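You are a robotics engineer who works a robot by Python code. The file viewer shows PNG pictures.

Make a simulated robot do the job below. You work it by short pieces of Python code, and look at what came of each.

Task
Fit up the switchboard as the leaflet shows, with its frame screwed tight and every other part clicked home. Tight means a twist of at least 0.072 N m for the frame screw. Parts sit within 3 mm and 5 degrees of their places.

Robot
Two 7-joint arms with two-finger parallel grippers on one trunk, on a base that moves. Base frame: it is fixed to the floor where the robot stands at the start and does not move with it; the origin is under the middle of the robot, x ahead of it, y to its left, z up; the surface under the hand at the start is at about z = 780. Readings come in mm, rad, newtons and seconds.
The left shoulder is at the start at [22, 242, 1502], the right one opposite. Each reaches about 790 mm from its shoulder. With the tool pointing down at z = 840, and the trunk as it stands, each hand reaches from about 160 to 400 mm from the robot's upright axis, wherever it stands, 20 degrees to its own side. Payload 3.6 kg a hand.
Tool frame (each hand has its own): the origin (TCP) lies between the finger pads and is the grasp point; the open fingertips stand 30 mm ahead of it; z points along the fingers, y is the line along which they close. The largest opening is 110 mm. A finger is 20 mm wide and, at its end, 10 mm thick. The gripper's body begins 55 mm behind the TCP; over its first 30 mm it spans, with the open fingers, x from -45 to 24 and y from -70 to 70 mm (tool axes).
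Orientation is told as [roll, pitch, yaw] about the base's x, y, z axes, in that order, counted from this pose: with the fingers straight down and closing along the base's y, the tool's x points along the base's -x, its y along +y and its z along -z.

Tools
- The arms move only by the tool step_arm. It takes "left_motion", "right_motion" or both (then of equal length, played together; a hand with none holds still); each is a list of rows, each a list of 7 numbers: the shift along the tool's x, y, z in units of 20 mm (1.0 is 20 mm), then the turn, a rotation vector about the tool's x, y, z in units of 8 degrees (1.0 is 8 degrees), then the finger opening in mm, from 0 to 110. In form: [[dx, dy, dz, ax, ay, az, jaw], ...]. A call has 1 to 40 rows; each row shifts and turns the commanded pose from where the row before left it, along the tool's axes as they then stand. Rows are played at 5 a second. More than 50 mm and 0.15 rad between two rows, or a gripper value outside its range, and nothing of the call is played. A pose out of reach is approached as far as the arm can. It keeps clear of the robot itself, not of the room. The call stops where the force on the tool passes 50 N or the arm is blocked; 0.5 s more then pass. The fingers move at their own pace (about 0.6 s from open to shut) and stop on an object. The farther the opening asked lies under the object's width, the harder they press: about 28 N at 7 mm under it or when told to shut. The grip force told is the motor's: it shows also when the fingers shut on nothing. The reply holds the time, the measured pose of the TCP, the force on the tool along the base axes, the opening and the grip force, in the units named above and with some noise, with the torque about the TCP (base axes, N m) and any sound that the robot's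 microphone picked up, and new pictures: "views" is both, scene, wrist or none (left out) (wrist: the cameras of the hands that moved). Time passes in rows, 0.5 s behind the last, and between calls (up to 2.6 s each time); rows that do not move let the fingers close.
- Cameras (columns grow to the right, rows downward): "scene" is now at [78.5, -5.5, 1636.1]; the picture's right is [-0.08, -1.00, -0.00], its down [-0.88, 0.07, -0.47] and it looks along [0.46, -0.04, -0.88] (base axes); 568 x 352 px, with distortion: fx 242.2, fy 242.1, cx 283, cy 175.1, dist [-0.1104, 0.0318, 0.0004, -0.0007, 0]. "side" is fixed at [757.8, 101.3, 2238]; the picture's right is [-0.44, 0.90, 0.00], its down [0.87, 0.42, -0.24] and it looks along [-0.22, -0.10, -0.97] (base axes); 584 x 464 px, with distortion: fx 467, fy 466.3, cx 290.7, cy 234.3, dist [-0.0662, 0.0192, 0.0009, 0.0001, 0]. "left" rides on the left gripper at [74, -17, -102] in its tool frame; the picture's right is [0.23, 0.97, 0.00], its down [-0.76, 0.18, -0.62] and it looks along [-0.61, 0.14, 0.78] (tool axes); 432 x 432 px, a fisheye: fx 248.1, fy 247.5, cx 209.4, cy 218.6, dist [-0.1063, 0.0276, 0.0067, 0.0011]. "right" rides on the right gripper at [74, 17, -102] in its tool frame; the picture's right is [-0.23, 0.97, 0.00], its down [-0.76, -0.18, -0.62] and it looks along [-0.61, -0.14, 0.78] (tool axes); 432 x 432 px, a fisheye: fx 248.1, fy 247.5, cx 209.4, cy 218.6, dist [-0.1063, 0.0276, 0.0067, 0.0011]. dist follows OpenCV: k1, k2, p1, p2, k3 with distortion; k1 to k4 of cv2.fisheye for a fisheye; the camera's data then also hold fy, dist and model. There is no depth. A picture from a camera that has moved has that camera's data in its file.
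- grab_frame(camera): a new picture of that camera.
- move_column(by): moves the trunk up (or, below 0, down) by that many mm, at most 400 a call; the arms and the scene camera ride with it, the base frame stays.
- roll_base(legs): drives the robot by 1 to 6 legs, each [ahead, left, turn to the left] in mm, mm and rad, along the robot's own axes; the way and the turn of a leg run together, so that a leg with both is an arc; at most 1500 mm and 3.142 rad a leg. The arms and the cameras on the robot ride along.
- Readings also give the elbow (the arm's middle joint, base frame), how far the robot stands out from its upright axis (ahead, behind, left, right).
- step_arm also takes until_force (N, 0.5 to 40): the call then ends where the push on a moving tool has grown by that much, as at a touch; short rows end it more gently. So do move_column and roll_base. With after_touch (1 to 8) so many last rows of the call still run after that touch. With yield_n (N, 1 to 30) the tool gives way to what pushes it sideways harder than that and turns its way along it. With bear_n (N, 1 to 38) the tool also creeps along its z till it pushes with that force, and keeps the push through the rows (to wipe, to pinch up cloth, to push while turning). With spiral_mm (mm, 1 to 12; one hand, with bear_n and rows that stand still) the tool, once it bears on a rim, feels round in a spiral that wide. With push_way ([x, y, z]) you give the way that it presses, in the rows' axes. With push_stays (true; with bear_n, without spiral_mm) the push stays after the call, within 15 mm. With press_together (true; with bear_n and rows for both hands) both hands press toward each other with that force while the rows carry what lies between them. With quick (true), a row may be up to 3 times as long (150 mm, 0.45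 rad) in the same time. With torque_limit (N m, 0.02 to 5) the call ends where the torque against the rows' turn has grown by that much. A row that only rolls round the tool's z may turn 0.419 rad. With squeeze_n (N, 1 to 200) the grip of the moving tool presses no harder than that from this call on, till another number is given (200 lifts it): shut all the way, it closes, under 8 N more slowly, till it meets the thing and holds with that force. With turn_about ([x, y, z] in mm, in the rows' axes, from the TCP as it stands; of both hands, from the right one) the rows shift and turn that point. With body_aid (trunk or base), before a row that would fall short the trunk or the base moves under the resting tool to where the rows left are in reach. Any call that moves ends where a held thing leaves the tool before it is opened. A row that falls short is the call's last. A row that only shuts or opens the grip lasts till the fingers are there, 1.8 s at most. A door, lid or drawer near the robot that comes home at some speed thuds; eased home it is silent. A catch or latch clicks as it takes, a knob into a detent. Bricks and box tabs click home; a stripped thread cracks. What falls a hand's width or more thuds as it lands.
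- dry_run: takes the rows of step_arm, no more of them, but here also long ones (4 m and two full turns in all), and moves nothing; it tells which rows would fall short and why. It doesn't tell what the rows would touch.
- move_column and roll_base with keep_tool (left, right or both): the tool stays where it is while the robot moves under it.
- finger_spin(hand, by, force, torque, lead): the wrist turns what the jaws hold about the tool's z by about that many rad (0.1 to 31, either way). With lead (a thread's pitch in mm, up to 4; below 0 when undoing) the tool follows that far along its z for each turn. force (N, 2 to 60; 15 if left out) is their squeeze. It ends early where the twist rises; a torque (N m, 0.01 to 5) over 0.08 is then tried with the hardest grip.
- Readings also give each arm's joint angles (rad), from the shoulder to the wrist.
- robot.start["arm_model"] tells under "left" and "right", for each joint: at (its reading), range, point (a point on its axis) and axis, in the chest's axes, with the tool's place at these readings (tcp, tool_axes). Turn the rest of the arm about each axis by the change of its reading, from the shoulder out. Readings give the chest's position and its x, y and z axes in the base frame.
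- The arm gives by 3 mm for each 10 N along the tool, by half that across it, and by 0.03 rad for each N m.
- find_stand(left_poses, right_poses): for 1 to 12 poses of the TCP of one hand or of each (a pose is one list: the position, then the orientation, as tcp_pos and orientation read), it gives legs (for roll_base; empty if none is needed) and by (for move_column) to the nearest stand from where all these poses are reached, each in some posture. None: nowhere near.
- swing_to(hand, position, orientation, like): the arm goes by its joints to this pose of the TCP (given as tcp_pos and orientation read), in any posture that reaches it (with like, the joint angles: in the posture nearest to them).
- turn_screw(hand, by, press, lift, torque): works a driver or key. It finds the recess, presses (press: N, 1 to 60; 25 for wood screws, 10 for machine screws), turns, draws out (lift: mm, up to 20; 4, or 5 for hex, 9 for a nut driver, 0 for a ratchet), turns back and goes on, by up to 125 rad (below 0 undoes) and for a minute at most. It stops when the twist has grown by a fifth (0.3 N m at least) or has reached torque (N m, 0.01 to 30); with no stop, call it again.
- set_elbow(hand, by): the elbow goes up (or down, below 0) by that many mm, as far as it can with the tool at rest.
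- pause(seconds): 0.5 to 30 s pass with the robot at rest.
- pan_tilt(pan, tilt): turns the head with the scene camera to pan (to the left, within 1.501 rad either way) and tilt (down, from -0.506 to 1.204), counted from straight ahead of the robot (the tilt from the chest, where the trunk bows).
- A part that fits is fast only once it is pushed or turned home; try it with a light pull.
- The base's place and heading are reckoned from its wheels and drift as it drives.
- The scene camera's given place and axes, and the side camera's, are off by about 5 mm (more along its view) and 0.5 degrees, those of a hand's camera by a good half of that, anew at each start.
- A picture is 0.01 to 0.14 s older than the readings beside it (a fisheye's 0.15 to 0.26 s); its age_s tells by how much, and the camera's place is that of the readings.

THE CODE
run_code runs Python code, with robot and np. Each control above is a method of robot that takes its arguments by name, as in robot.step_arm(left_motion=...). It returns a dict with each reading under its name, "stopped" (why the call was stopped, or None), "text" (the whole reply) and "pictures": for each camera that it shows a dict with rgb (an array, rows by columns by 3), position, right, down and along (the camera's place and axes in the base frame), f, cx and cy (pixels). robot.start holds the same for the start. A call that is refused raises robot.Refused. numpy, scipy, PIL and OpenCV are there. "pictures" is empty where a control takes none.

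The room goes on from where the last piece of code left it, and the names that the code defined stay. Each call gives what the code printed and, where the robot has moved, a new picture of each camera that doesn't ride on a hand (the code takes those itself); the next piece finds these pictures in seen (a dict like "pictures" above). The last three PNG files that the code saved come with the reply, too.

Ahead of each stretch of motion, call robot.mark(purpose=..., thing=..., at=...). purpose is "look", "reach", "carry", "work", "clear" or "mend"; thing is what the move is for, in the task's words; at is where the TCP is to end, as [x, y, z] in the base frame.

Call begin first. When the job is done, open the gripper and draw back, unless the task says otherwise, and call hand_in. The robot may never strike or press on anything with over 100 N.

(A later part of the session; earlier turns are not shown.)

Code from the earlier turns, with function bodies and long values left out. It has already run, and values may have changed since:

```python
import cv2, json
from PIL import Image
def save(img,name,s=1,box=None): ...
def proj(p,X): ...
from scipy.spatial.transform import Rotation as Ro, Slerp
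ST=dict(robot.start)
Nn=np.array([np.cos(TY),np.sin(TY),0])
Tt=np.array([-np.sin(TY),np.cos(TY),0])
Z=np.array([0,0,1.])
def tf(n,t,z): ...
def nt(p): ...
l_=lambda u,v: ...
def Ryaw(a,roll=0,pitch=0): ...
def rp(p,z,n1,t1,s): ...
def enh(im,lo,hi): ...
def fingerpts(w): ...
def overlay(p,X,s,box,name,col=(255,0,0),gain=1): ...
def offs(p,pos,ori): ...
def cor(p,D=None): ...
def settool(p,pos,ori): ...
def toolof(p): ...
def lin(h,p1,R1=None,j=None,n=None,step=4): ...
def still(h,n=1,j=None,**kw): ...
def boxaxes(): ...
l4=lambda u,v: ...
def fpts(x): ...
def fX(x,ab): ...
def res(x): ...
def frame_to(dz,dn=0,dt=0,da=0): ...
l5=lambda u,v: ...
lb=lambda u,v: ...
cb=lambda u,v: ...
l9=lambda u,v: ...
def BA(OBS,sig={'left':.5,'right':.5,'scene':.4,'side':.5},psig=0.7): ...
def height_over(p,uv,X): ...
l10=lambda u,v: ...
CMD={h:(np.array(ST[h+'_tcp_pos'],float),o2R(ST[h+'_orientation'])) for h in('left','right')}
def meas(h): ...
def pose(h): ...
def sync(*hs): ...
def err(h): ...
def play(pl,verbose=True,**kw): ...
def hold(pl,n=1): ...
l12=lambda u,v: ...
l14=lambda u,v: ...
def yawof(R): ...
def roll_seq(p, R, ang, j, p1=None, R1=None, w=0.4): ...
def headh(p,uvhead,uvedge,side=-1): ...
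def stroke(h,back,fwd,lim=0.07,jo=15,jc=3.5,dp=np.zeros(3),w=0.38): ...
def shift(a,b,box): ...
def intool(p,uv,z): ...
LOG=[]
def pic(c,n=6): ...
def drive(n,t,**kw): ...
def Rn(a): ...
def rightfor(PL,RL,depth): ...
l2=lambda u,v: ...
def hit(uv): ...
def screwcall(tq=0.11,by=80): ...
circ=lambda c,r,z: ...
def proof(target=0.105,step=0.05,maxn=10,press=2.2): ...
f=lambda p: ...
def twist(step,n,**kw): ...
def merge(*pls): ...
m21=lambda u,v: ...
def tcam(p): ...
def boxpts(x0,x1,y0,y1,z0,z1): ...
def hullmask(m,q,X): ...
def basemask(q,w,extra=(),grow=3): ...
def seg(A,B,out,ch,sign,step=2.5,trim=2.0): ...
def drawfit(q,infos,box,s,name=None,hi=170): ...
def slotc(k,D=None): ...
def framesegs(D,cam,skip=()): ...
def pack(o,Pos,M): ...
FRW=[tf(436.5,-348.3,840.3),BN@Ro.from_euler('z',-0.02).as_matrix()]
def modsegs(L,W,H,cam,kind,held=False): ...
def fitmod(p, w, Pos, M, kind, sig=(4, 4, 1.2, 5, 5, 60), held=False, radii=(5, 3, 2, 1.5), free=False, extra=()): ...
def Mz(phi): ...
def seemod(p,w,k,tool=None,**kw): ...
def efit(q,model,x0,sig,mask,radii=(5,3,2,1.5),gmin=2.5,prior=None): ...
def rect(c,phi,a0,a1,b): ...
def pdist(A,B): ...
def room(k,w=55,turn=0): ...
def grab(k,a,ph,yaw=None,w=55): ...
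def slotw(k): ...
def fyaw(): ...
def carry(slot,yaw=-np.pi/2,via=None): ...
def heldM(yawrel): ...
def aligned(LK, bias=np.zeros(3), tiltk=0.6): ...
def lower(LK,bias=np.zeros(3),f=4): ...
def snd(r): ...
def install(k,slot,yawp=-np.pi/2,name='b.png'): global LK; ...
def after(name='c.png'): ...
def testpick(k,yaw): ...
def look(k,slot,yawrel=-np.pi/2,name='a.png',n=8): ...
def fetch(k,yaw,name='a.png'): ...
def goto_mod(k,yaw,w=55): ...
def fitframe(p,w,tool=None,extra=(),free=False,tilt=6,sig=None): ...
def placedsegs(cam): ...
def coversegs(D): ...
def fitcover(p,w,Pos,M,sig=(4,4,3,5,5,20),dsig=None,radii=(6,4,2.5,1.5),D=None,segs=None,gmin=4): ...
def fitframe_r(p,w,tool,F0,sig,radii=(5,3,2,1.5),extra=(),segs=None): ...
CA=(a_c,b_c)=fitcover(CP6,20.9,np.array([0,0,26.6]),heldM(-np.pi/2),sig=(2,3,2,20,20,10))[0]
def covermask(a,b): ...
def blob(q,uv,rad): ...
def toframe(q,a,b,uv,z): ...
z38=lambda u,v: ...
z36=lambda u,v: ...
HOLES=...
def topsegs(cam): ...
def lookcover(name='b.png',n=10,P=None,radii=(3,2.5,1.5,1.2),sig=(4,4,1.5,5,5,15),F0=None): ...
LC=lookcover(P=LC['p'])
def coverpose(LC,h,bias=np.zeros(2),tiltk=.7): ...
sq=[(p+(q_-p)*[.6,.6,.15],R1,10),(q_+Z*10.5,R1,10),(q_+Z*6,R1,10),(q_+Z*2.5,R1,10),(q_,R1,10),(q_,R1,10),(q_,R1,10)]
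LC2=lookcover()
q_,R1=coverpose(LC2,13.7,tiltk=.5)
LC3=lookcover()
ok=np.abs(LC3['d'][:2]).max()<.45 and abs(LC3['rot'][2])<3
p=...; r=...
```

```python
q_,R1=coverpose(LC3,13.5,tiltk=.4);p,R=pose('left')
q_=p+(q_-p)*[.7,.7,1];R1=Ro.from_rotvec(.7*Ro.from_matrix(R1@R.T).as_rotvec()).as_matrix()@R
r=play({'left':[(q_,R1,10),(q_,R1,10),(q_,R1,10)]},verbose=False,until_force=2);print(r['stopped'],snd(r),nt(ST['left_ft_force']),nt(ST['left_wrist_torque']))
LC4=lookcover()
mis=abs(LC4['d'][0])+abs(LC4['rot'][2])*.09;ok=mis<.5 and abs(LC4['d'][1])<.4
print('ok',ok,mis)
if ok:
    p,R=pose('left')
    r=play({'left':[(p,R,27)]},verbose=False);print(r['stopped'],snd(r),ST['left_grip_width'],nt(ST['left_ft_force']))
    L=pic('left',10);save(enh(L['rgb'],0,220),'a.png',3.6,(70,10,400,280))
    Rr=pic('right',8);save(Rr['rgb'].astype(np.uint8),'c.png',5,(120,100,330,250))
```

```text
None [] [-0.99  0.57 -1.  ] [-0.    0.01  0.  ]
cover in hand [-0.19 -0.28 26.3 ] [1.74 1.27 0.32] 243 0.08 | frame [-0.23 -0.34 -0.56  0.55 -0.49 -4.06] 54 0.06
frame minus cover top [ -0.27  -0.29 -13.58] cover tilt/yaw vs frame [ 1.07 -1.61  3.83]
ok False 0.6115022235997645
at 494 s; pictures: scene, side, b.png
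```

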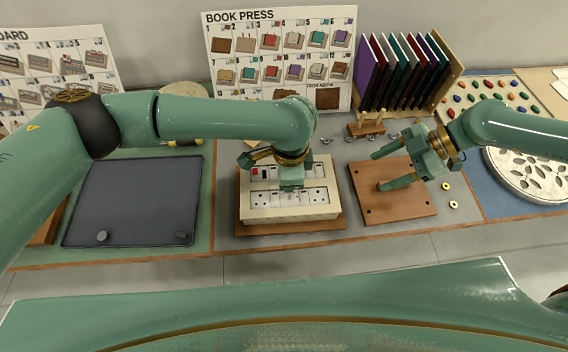

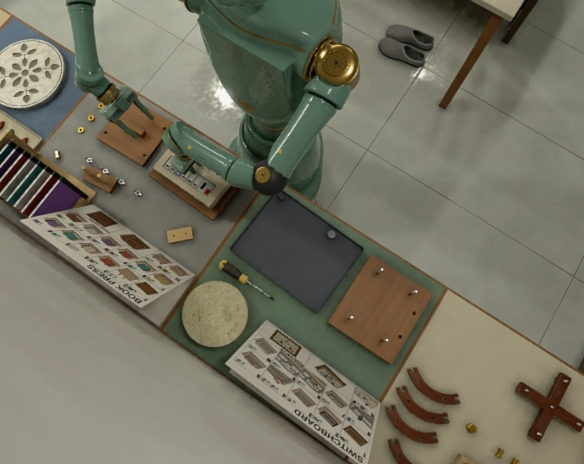

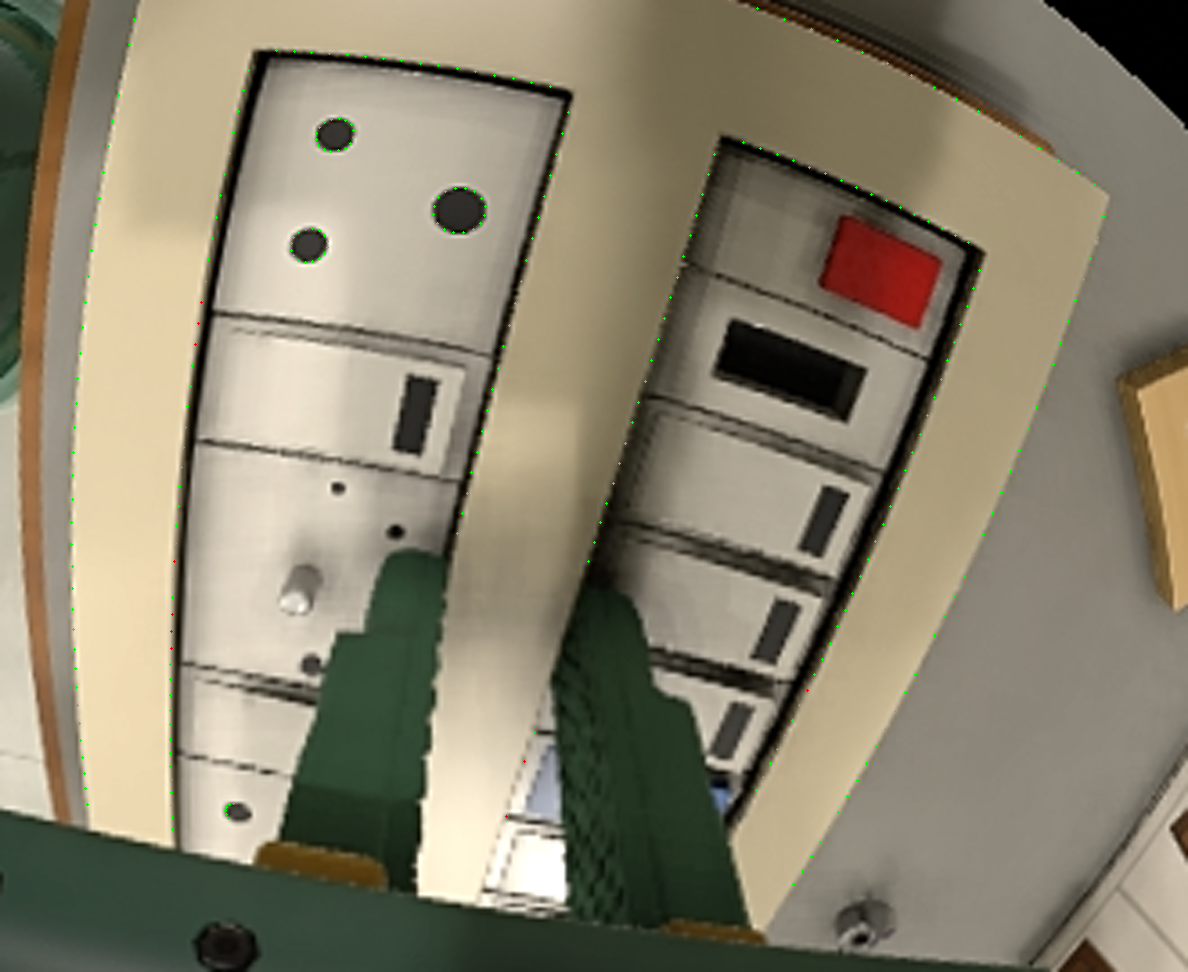

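```python
q_,R1=coverpose(LC4,13.2,tiltk=.3);p,R=pose('left')
q_=p+(q_-p)*[.6,.6,1];R1=Ro.from_rotvec(.75*Ro.from_matrix(R1@R.T).as_rotvec()).as_matrix()@R
r=play({'left':[(q_,R1,10),(q_,R1,10)]},verbose=False,until_force=2);print(r['stopped'],snd(r),nt(ST['left_ft_force']),nt(ST['left_wrist_torque']))
LC5=lookcover()
mis=abs(LC5['d'][0])+abs(LC5['rot'][2])*.09;ok=mis<.55 and abs(LC5['d'][1])<.45
print('ok',ok,mis)
if ok:
    p,R=pose('left')
    r=play({'left':[(p,R,27)]},verbose=False);print(r['stopped'],snd(r),ST['left_grip_width'],nt(ST['left_ft_force']))
    L=pic('left',10);save(enh(L['rgb'],0,220),'a.png',3.6,(70,10,400,280))
    Rr=pic('right',8);save(Rr['rgb'].astype(np.uint8),'c.png',5,(120,100,330,250))
```

```text
stopped in row 2 (left hand): the force on the tool changed by as much as was asked; the commanded pose now lies on the row's line, as far along as the tool got [] [-0.63 -0.59 -0.9 ] [ 0.03  0.   -0.01]
cover in hand [-0.2  -0.3  26.31] [1.99 1.12 0.18] 244 0.08 | frame [-2.25 -2.06  1.02  1.8   0.29 -0.95] 55 0.07
frame minus cover top [ -0.51   0.07 -13.47] cover tilt/yaw vs frame [ 1.85 -1.81  3.17]
ok False 0.796292001403685
at 495 s; pictures: scene, side, b.png
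```

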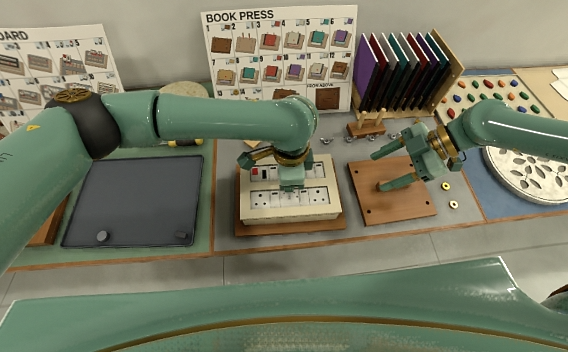

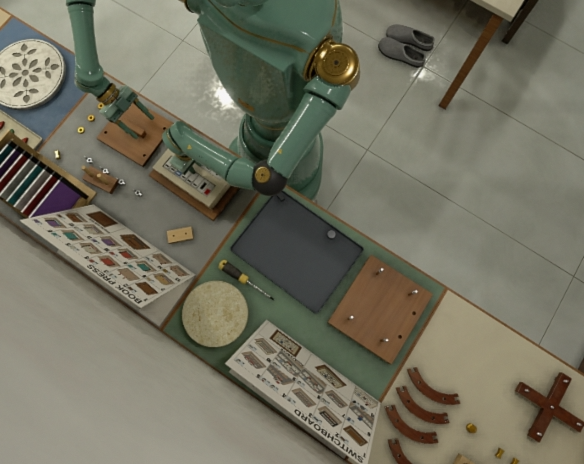

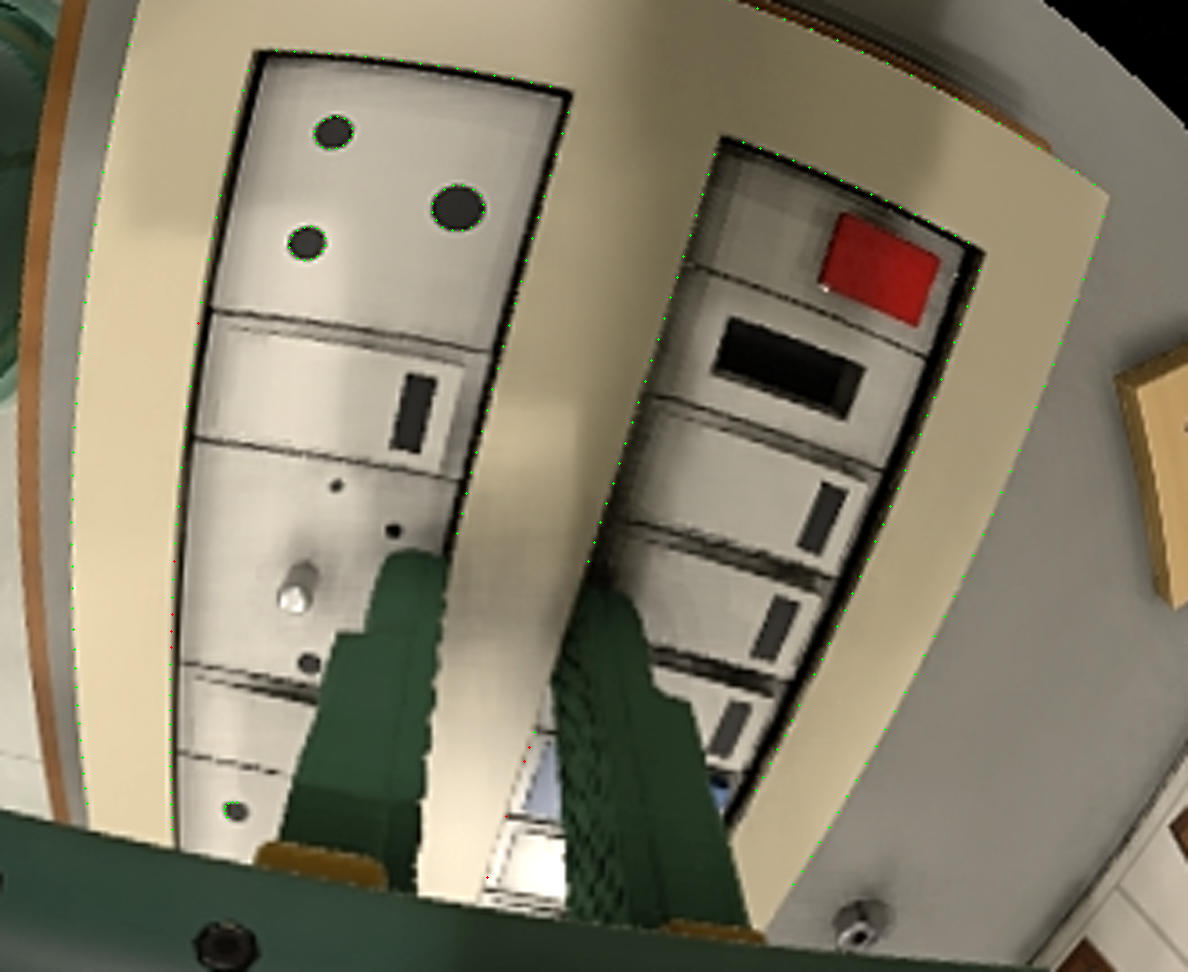

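```python
q_,R1=coverpose(LC5,13.5,tiltk=.3);p,R=pose('left')
q_=p+(q_-p)*[.85,.85,0];R1=Ro.from_rotvec(.85*Ro.from_matrix(R1@R.T).as_rotvec()).as_matrix()@R
r=play({'left':[(q_,R1,10),(q_,R1,10)]},verbose=False);print(r['stopped'],snd(r),nt(ST['left_ft_force']),nt(ST['left_wrist_torque']))
LC6=lookcover()
mis=abs(LC6['d'][0])+abs(LC6['rot'][2])*.09;ok=mis<.68 and abs(LC6['d'][1])<.55
print('ok',ok,mis)
if ok:
    p,R=pose('left')
    r=play({'left':[(p,R,27)]},verbose=False);print(r['stopped'],snd(r),ST['left_grip_width'],nt(ST['left_ft_force']))
    L=pic('left',10);save(enh(L['rgb'],0,220),'a.png',3.6,(70,10,400,280))
    Rr=pic('right',8);save(Rr['rgb'].astype(np.uint8),'c.png',5,(120,100,330,250))
```

```text
None [] [ 0.88  0.22 -0.4 ] [ 0.01 -0.03  0.02]
cover in hand [-0.19 -0.3  26.3 ] [1.85 1.26 0.09] 242 0.07 | frame [-0.19 -0.47  0.93  2.66 -1.95 28.77] 64 0.33
frame minus cover top [  2.     1.52 -13.58] cover tilt/yaw vs frame [  0.36   0.98 -29.35]
ok False 4.6427035218482215
at 496 s; pictures: scene, side, b.png
```

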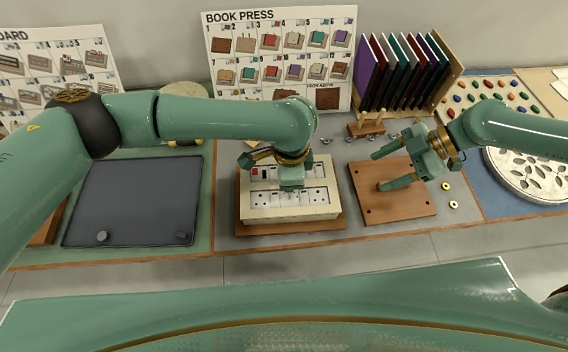

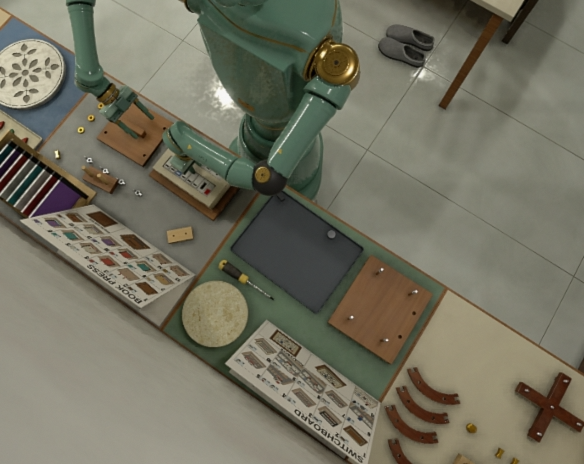

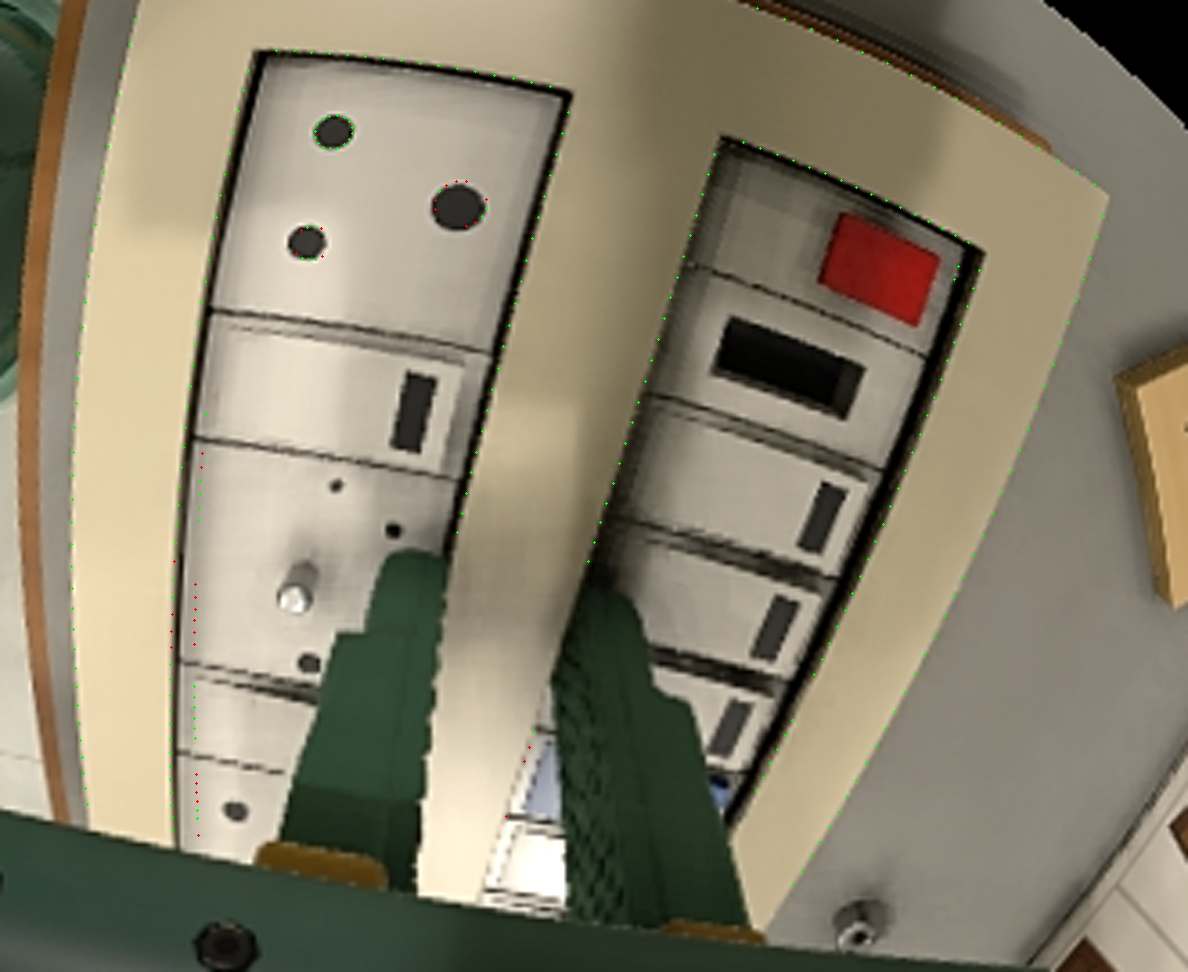

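```python
def F_from(LCx,cmd=None):
    P_,R_=cmd or CMD['left'];return (P_+R_@LCx['fa'],R_@LCx['fb'])
LC6=lookcover(F0=F_from(LC5))
from scipy.ndimage import map_coordinates
def gaps(LCx):
    q=LCx['q'];a,b=LCx['a'],LCx['b'];L=q['rgb'].astype(float).mean(2);out=[]
    for nm,x0,sg in[('B near',-57.0,1),('B far',-10.7,-1),('T far',57.0,-1)]:
        row=[]
        for y in(80,60,15,0,-15,-55,-70):
            s=np.linspace(-2,5,71);X=np.array([[[x0+sg*k,y+o,0] for k in s] for o in np.linspace(-4,4,9)]).reshape(-1,3)@b.T+a;uv=proj(q,X)
            pr=map_coordinates(L,[uv[:,1],uv[:,0]],order=1).reshape(9,-1).mean(0);bg=np.interp(s,[-1.7,4.7],[pr[:6].mean(),pr[-6:].mean()])
            row.append(round(float(np.clip(1-pr/bg,0,1).sum()*.1),2))
        print(nm,row)
gaps(LC2);print();gaps(LC6)
Rr=pic('right',12);save(Rr['rgb'].astype(np.uint8),'c.png',6,(120,110,320,230))
print([ (nt(robot.grab_frame(camera='left').get('left_ft_force',np.zeros(3)))) for _ in range(1)])
```

```text
cover in hand [-0.19 -0.3  26.3 ] [1.83 1.21 0.11] 242 0.07 | frame [-0.04  0.09  0.16  0.94 -0.14 -0.15] 55 0.1
frame minus cover top [ -0.55   0.14 -13.32] cover tilt/yaw vs frame [ 0.74 -1.57  3.26]
B near [2.17, 1.94, 1.93, 1.94, 2.08, 1.95, 1.12]
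B far [1.85, 1.84, 1.92, 1.9, 0.79, 0.12, 0.02]
T far [3.77, 3.73, 3.31, 3.07, 3.0, 0.0, 0.15]

B near [2.06, 1.66, 1.53, 1.48, 1.44, 1.23, 0.74]
B far [1.58, 1.69, 1.95, 1.92, 0.77, 0.08, 0.02]
T far [3.3, 3.42, 3.34, 2.95, 3.02, 0.0, 0.26]
[array([0., 0., 0.])]
at 496 s; pictures: b.png, c.png
```

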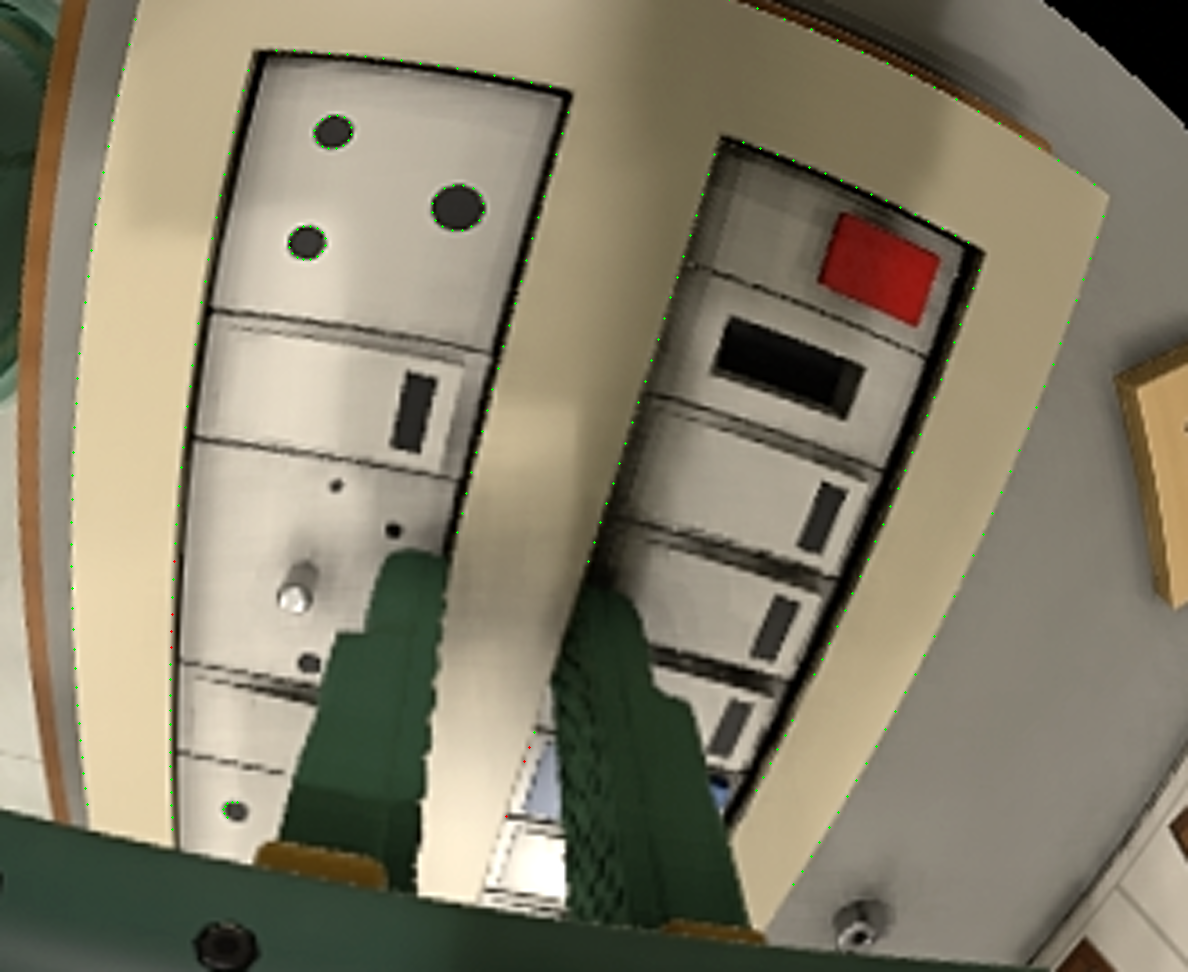

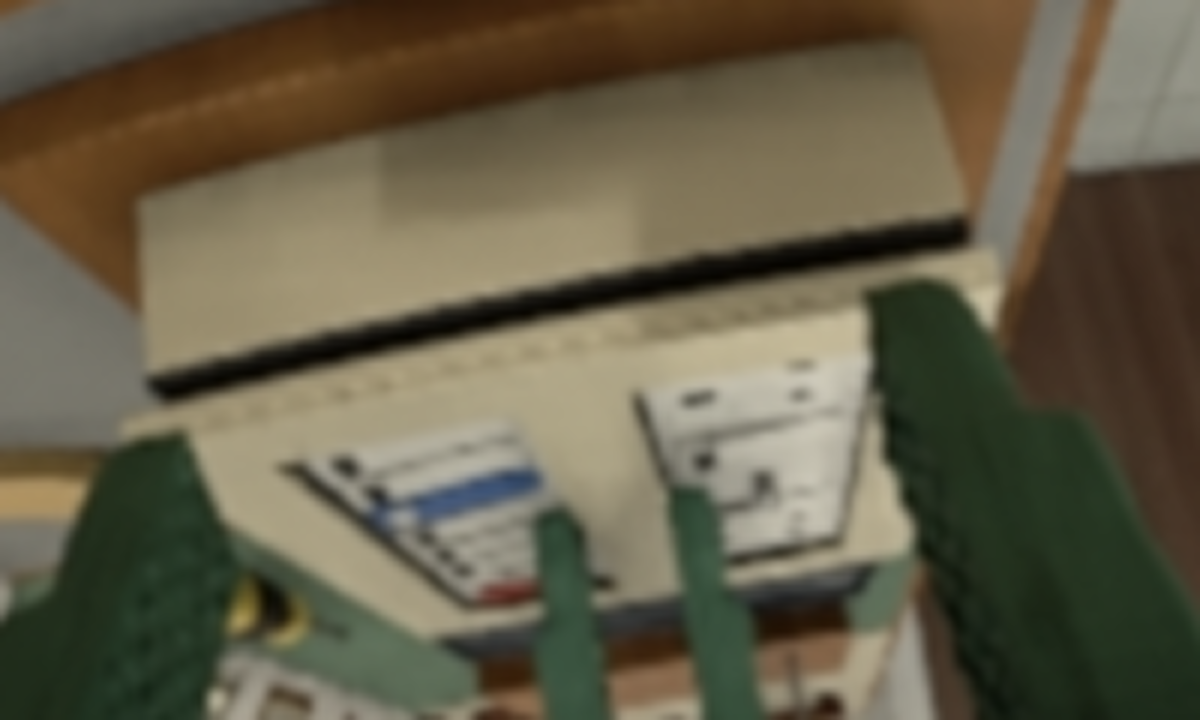

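```python
p,R=pose('left')
r=play({'left':[(p,R,26)]},verbose=False);print(r['stopped'],snd(r),ST['left_grip_width'],nt(ST['left_ft_force']))
L=pic('left',10);save(enh(L['rgb'],0,220),'a.png',3.6,(70,10,400,280))
Rr=pic('right',10);save(Rr['rgb'].astype(np.uint8),'c.png',6,(120,110,320,230))
def seatcheck(P,F0,h=7.,name='b.png',w=None):
    w=w or ST['left_grip_width'];P_,R_=P['cmd'];fa=R_.T@(F0[0]-P_);fb=R_.T@F0[1]
    (a,b),x,i1,q=fitcover(P,w,fa+fb[:,2]*h,fb,sig=(1.5,1.5,3,15,15,10),radii=(5,3,2,1.2))
    (fa,fb),xf,i2,q=fitframe_r(P,w,P['cmd'],F0,(2,2,1.5,4,4,8),(3,2.5,1.5,1.2),segs=holesegs)
    d=fb.T@(a-fa);rot=Ro.from_matrix(fb.T@b).as_rotvec()*1000
    print('cover top minus frame',d,'tilt/yaw',rot,'|',i1['n'],round(i1['mad'],2),'| frame',xf,i2['n'],round(i2['mad'],2))
    drawfit(q,[i1,i2],(70,10,400,280),3.6,name,hi=240);return dict(p=P,a=a,b=b,fa=fa,fb=fb,d=d,rot=rot,cmd=P['cmd'],q=q)
def holesegs(cam):return topsegs(cam)[-16*len(HOLES):]
SC=seatcheck(L,F_from(LC6))
```

```text
None [] 25.6 [-0.2   1.49  1.2 ]
cover top minus frame [-0.16  0.44  7.81] tilt/yaw [-4.94 -5.17  1.92] | 262 0.19 | frame [ 0.7  -1.13  0.06 -0.05 -0.04 -5.47] 48 0.07
at 496 s; pictures: scene, side, a.png, c.png, b.png
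```

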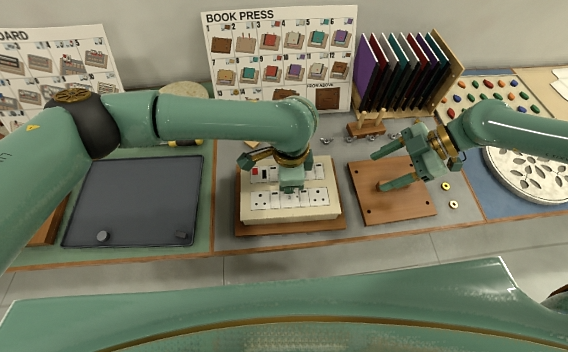

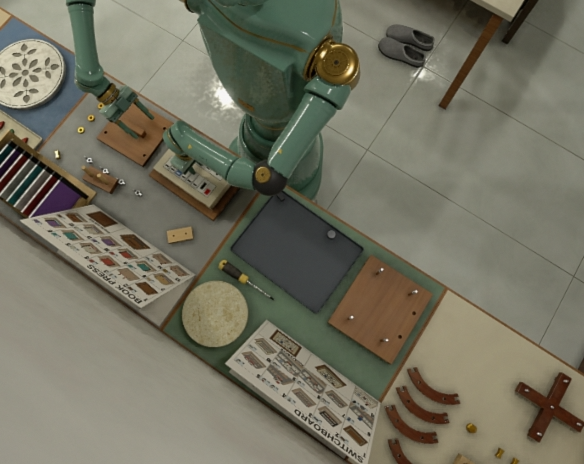

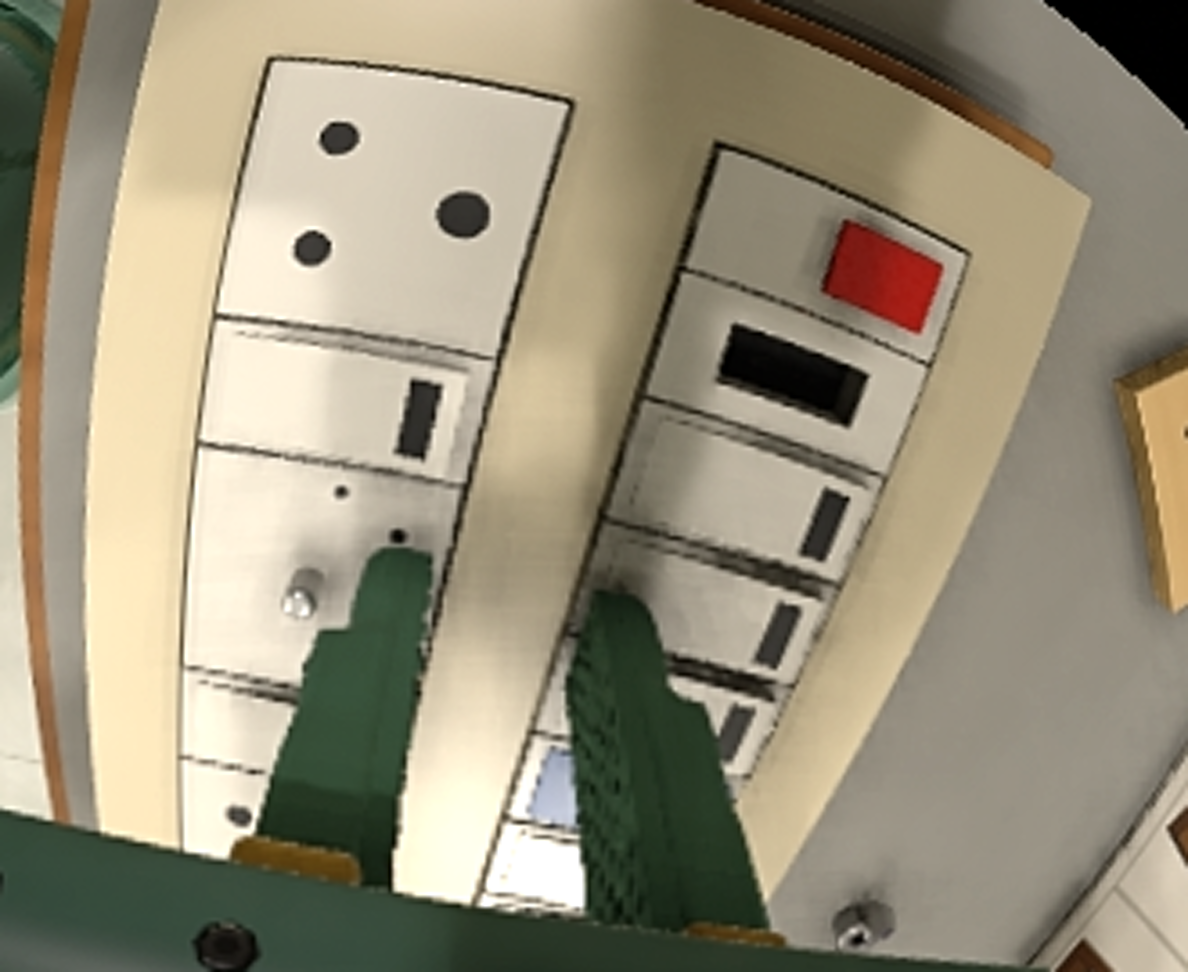

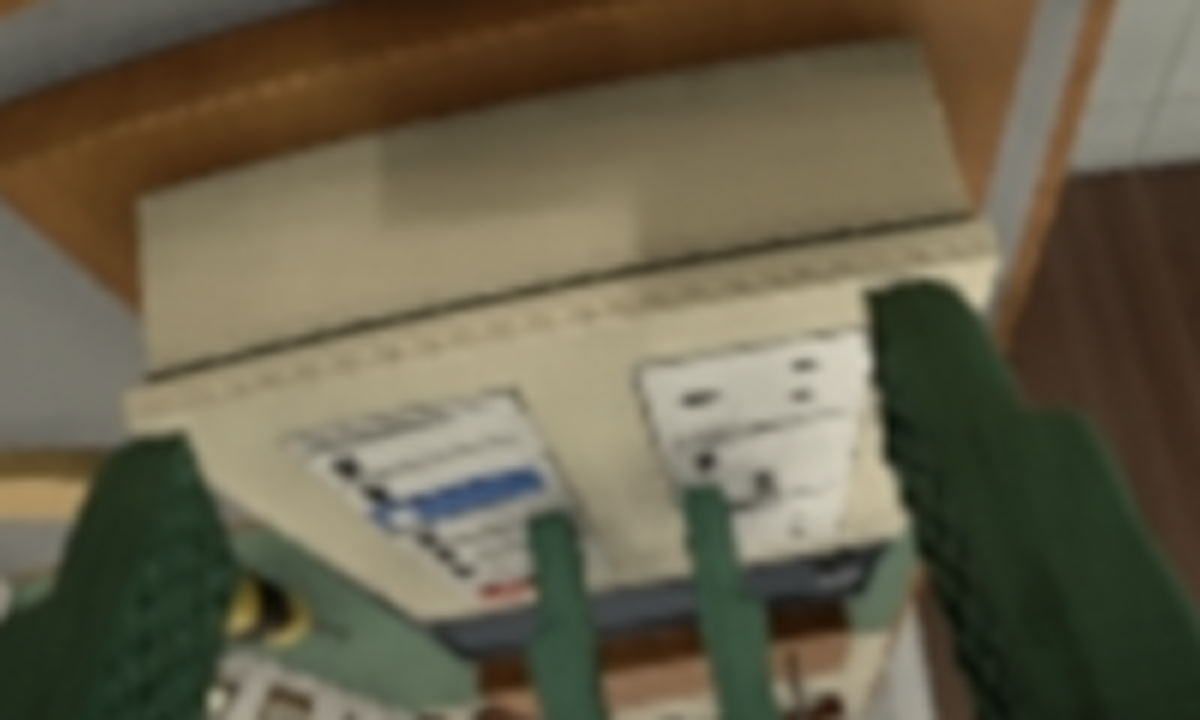

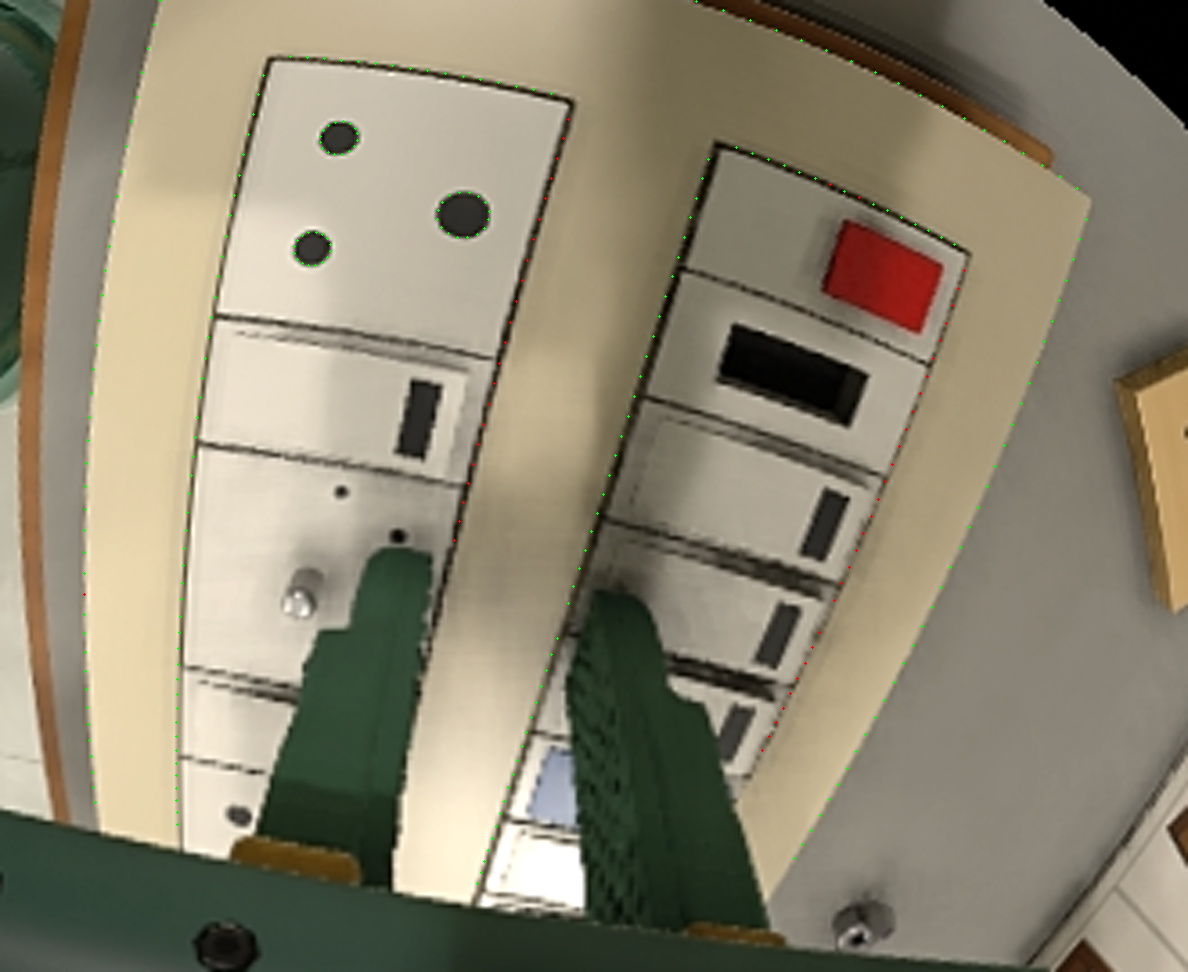

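```python
p,R=pose('left');c=p+R@SC['a'];g=c+Z*30;print(nt(g-p))
robot.mark(purpose='work',thing='cover plate',at=g.tolist())
r=play({'left':[(p+Z*3,R,22),(g+Z*5.5,R,10),(g+Z*5,R,0),(g+Z*4,R,0)]},verbose=False);print(r['stopped'],snd(r),ST['left_grip_width'],nt(ST['left_ft_force']))
SC=seatcheck(pic('left',8),(p+R@SC['fa'],R@SC['fb']),h=7.8);print('bar in tool',SC['a'])
p,R=pose('left');g=p+R@SC['a']+Z*30;z0=meas('left')[0][2]
assert ST['left_grip_width']<2
r=play({'left':[(g+Z*z,R,0) for z in(2,0,-1.5,-3,-4.5,-6,-7.5,-9)]},verbose=False,until_force=10);print(r['stopped'],snd(r),nt(ST['left_ft_force']),nt(ST['left_wrist_torque']),z0-meas('left')[0][2])
SC2=seatcheck(pic('left',10),(p+R@SC['fa'],R@SC['fb']),h=7.5);print('bar in tool',SC2['a'])
Rr=pic('right',10);save(Rr['rgb'].astype(np.uint8),'c.png',6,(120,110,320,230))
```

```text
[-0.47 -0.71 -1.75]
None [] 0.0 [-0.07 -0.21  0.6 ]
cover top minus frame [-0.01  0.38  8.05] tilt/yaw [-6.53 -0.42  1.14] | 259 0.29 | frame [-0.18  1.32  0.27  0.45 -0.44  3.19] 69 0.08
bar in tool [ 1.24  0.16 33.5 ]
stopped in row 7 (left hand): the force on the tool changed by as much as was asked; the commanded pose now lies on the row's line, as far along as the tool got ['heard: snap'] [-0.46  1.15  2.3 ] [ 0.02  0.03 -0.03] 4.0
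cover top minus frame [-0.12  0.54  8.2 ] tilt/yaw [-6.81 -4.93  2.13] | 250 0.19 | frame [ 1.61  0.69 -0.82  0.84 -0.38 -0.33] 64 0.08
bar in tool [-0.24 -0.19 29.11]
at 500 s; pictures: scene, side, b.png, c.png
```

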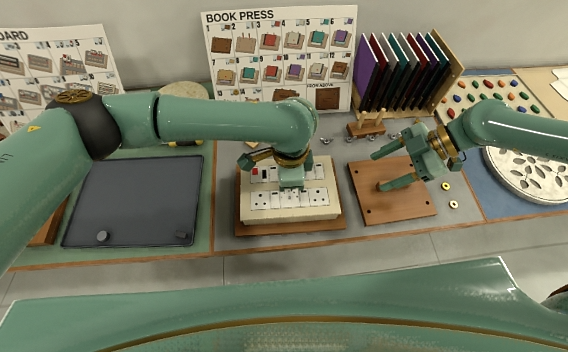

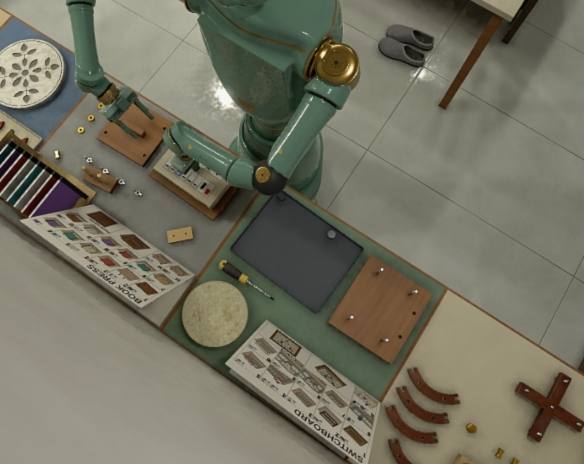

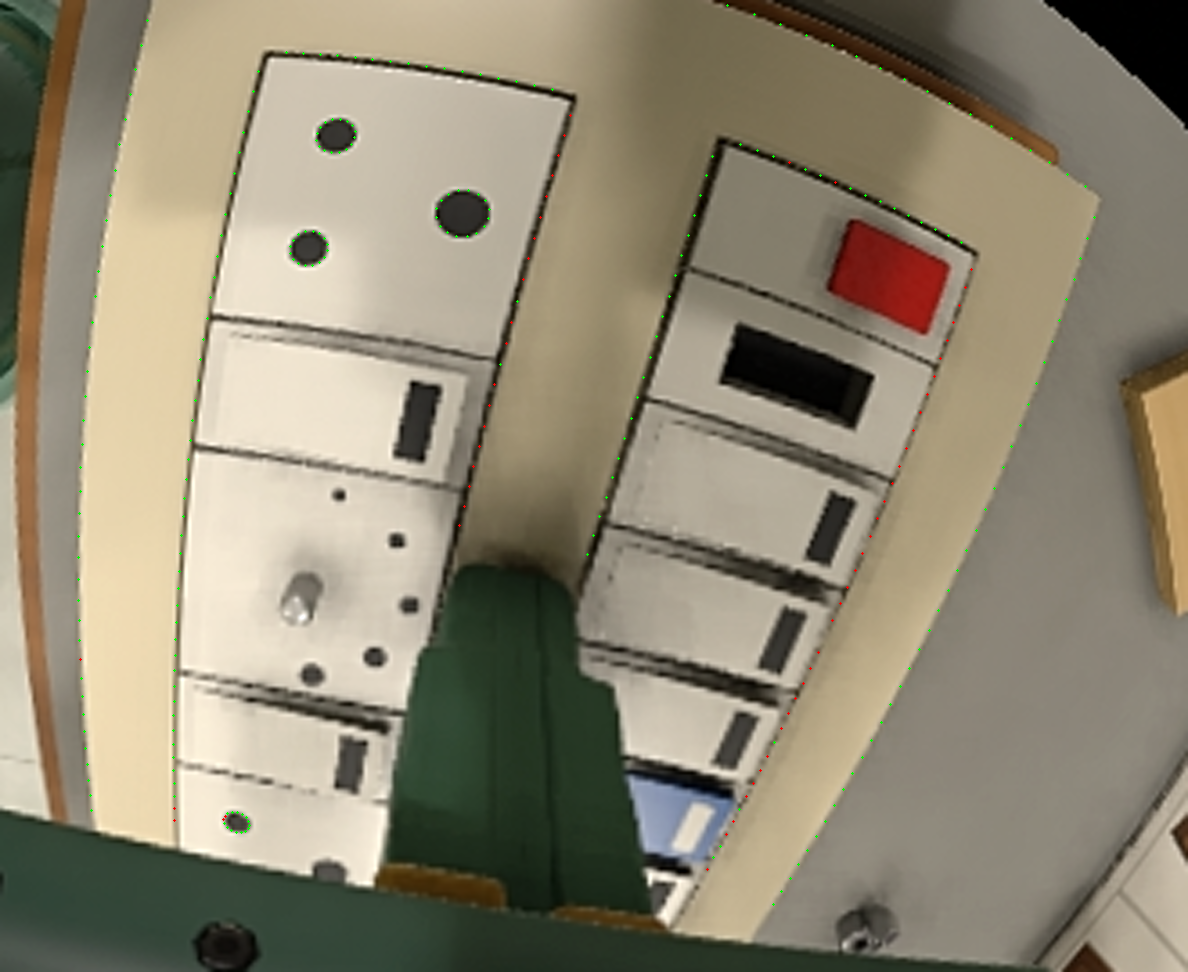

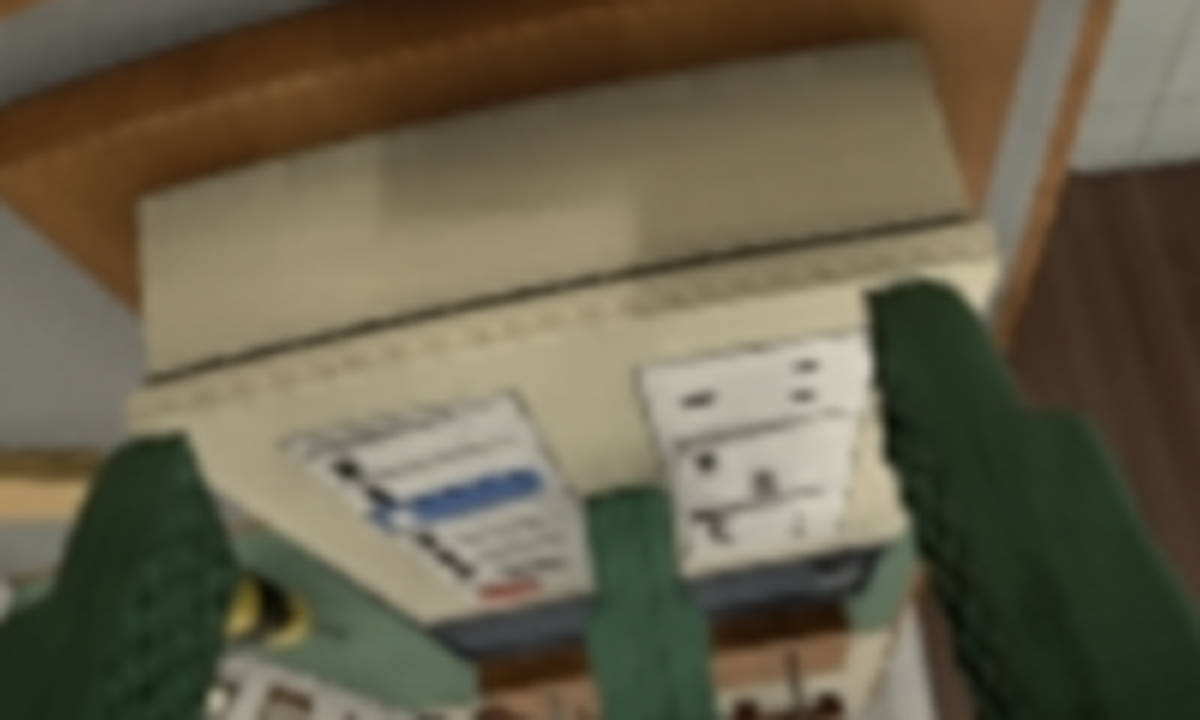

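```python
P_,R_=CMD['left'];Fn=(P_+R_@SC2['fa'],R_@SC2['fb']);d=Fn[1][:,0];print(nt(Fn[0]),np.arctan2(d@Tt,d@Nn),'before',nt(FRW[0]),fyaw())
TP=[p for p in LOG if p['cam']=='left' and 300<p['t']<460 and nt(p['cmd'][0])[1]>-120]
def crop_at(p,X,half=22,s=8,hi=130):
    q=tcam(p);P_,R_=p['cmd'];uv=proj(q,((X-P_)@R_)[None])[0];u,v=np.round(uv).astype(int)
    if not(half<u<432-half and half<v<275):return None,None
    im=cv2.resize(enh(q['rgb'],0,hi)[v-half:v+half,u-half:u+half],None,fx=s,fy=s,interpolation=cv2.INTER_CUBIC);cv2.putText(im,'%d (%d,%d)'%(p['t'],u-half,v-half),(4,14),0,.5,(255,255,0),1);return im,(u-half,v-half)
for nm,X,hi in[('a.png',tf(362,-72,797),110),('b.png',tf(364,118,797),170)]:
    ims=[crop_at(p,X,26,7,hi)[0] for p in TP];ims=[i for i in ims if i is not None];print(len(ims))
    while len(ims)%3:ims.append(np.zeros_like(ims[0]))
    Image.fromarray(np.vstack([np.hstack(ims[i:i+3]) for i in range(0,len(ims),3)])).save(nm)
print([(p['t'],nt(p['cmd'][0]).round()) for p in TP])
```

```text
[ 447.7  -341.63  841.89] -0.017701093163544505 before [ 448.3 -340.6  841.2] -0.011299999999999973
5
7
[(311.3, array([553., 195., 865.])), (325.2, array([378.,  31., 865.])), (335.8, array([363., -20., 865.])), (347.1, array([489., 209., 865.])), (360.1, array([416., 201., 865.])), (373.3, array([364., 174., 864.])), (387.4, array([455.,  29., 865.])), (400.4, array([428., 122., 865.])), (413.9, array([532., 132., 864.])), (426.5, array([528., -85., 864.])), (441.3, array([520.,  63., 864.])), (453.5, array([436., -38., 864.]))]
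at 500 s; pictures: a.png, b.png
```

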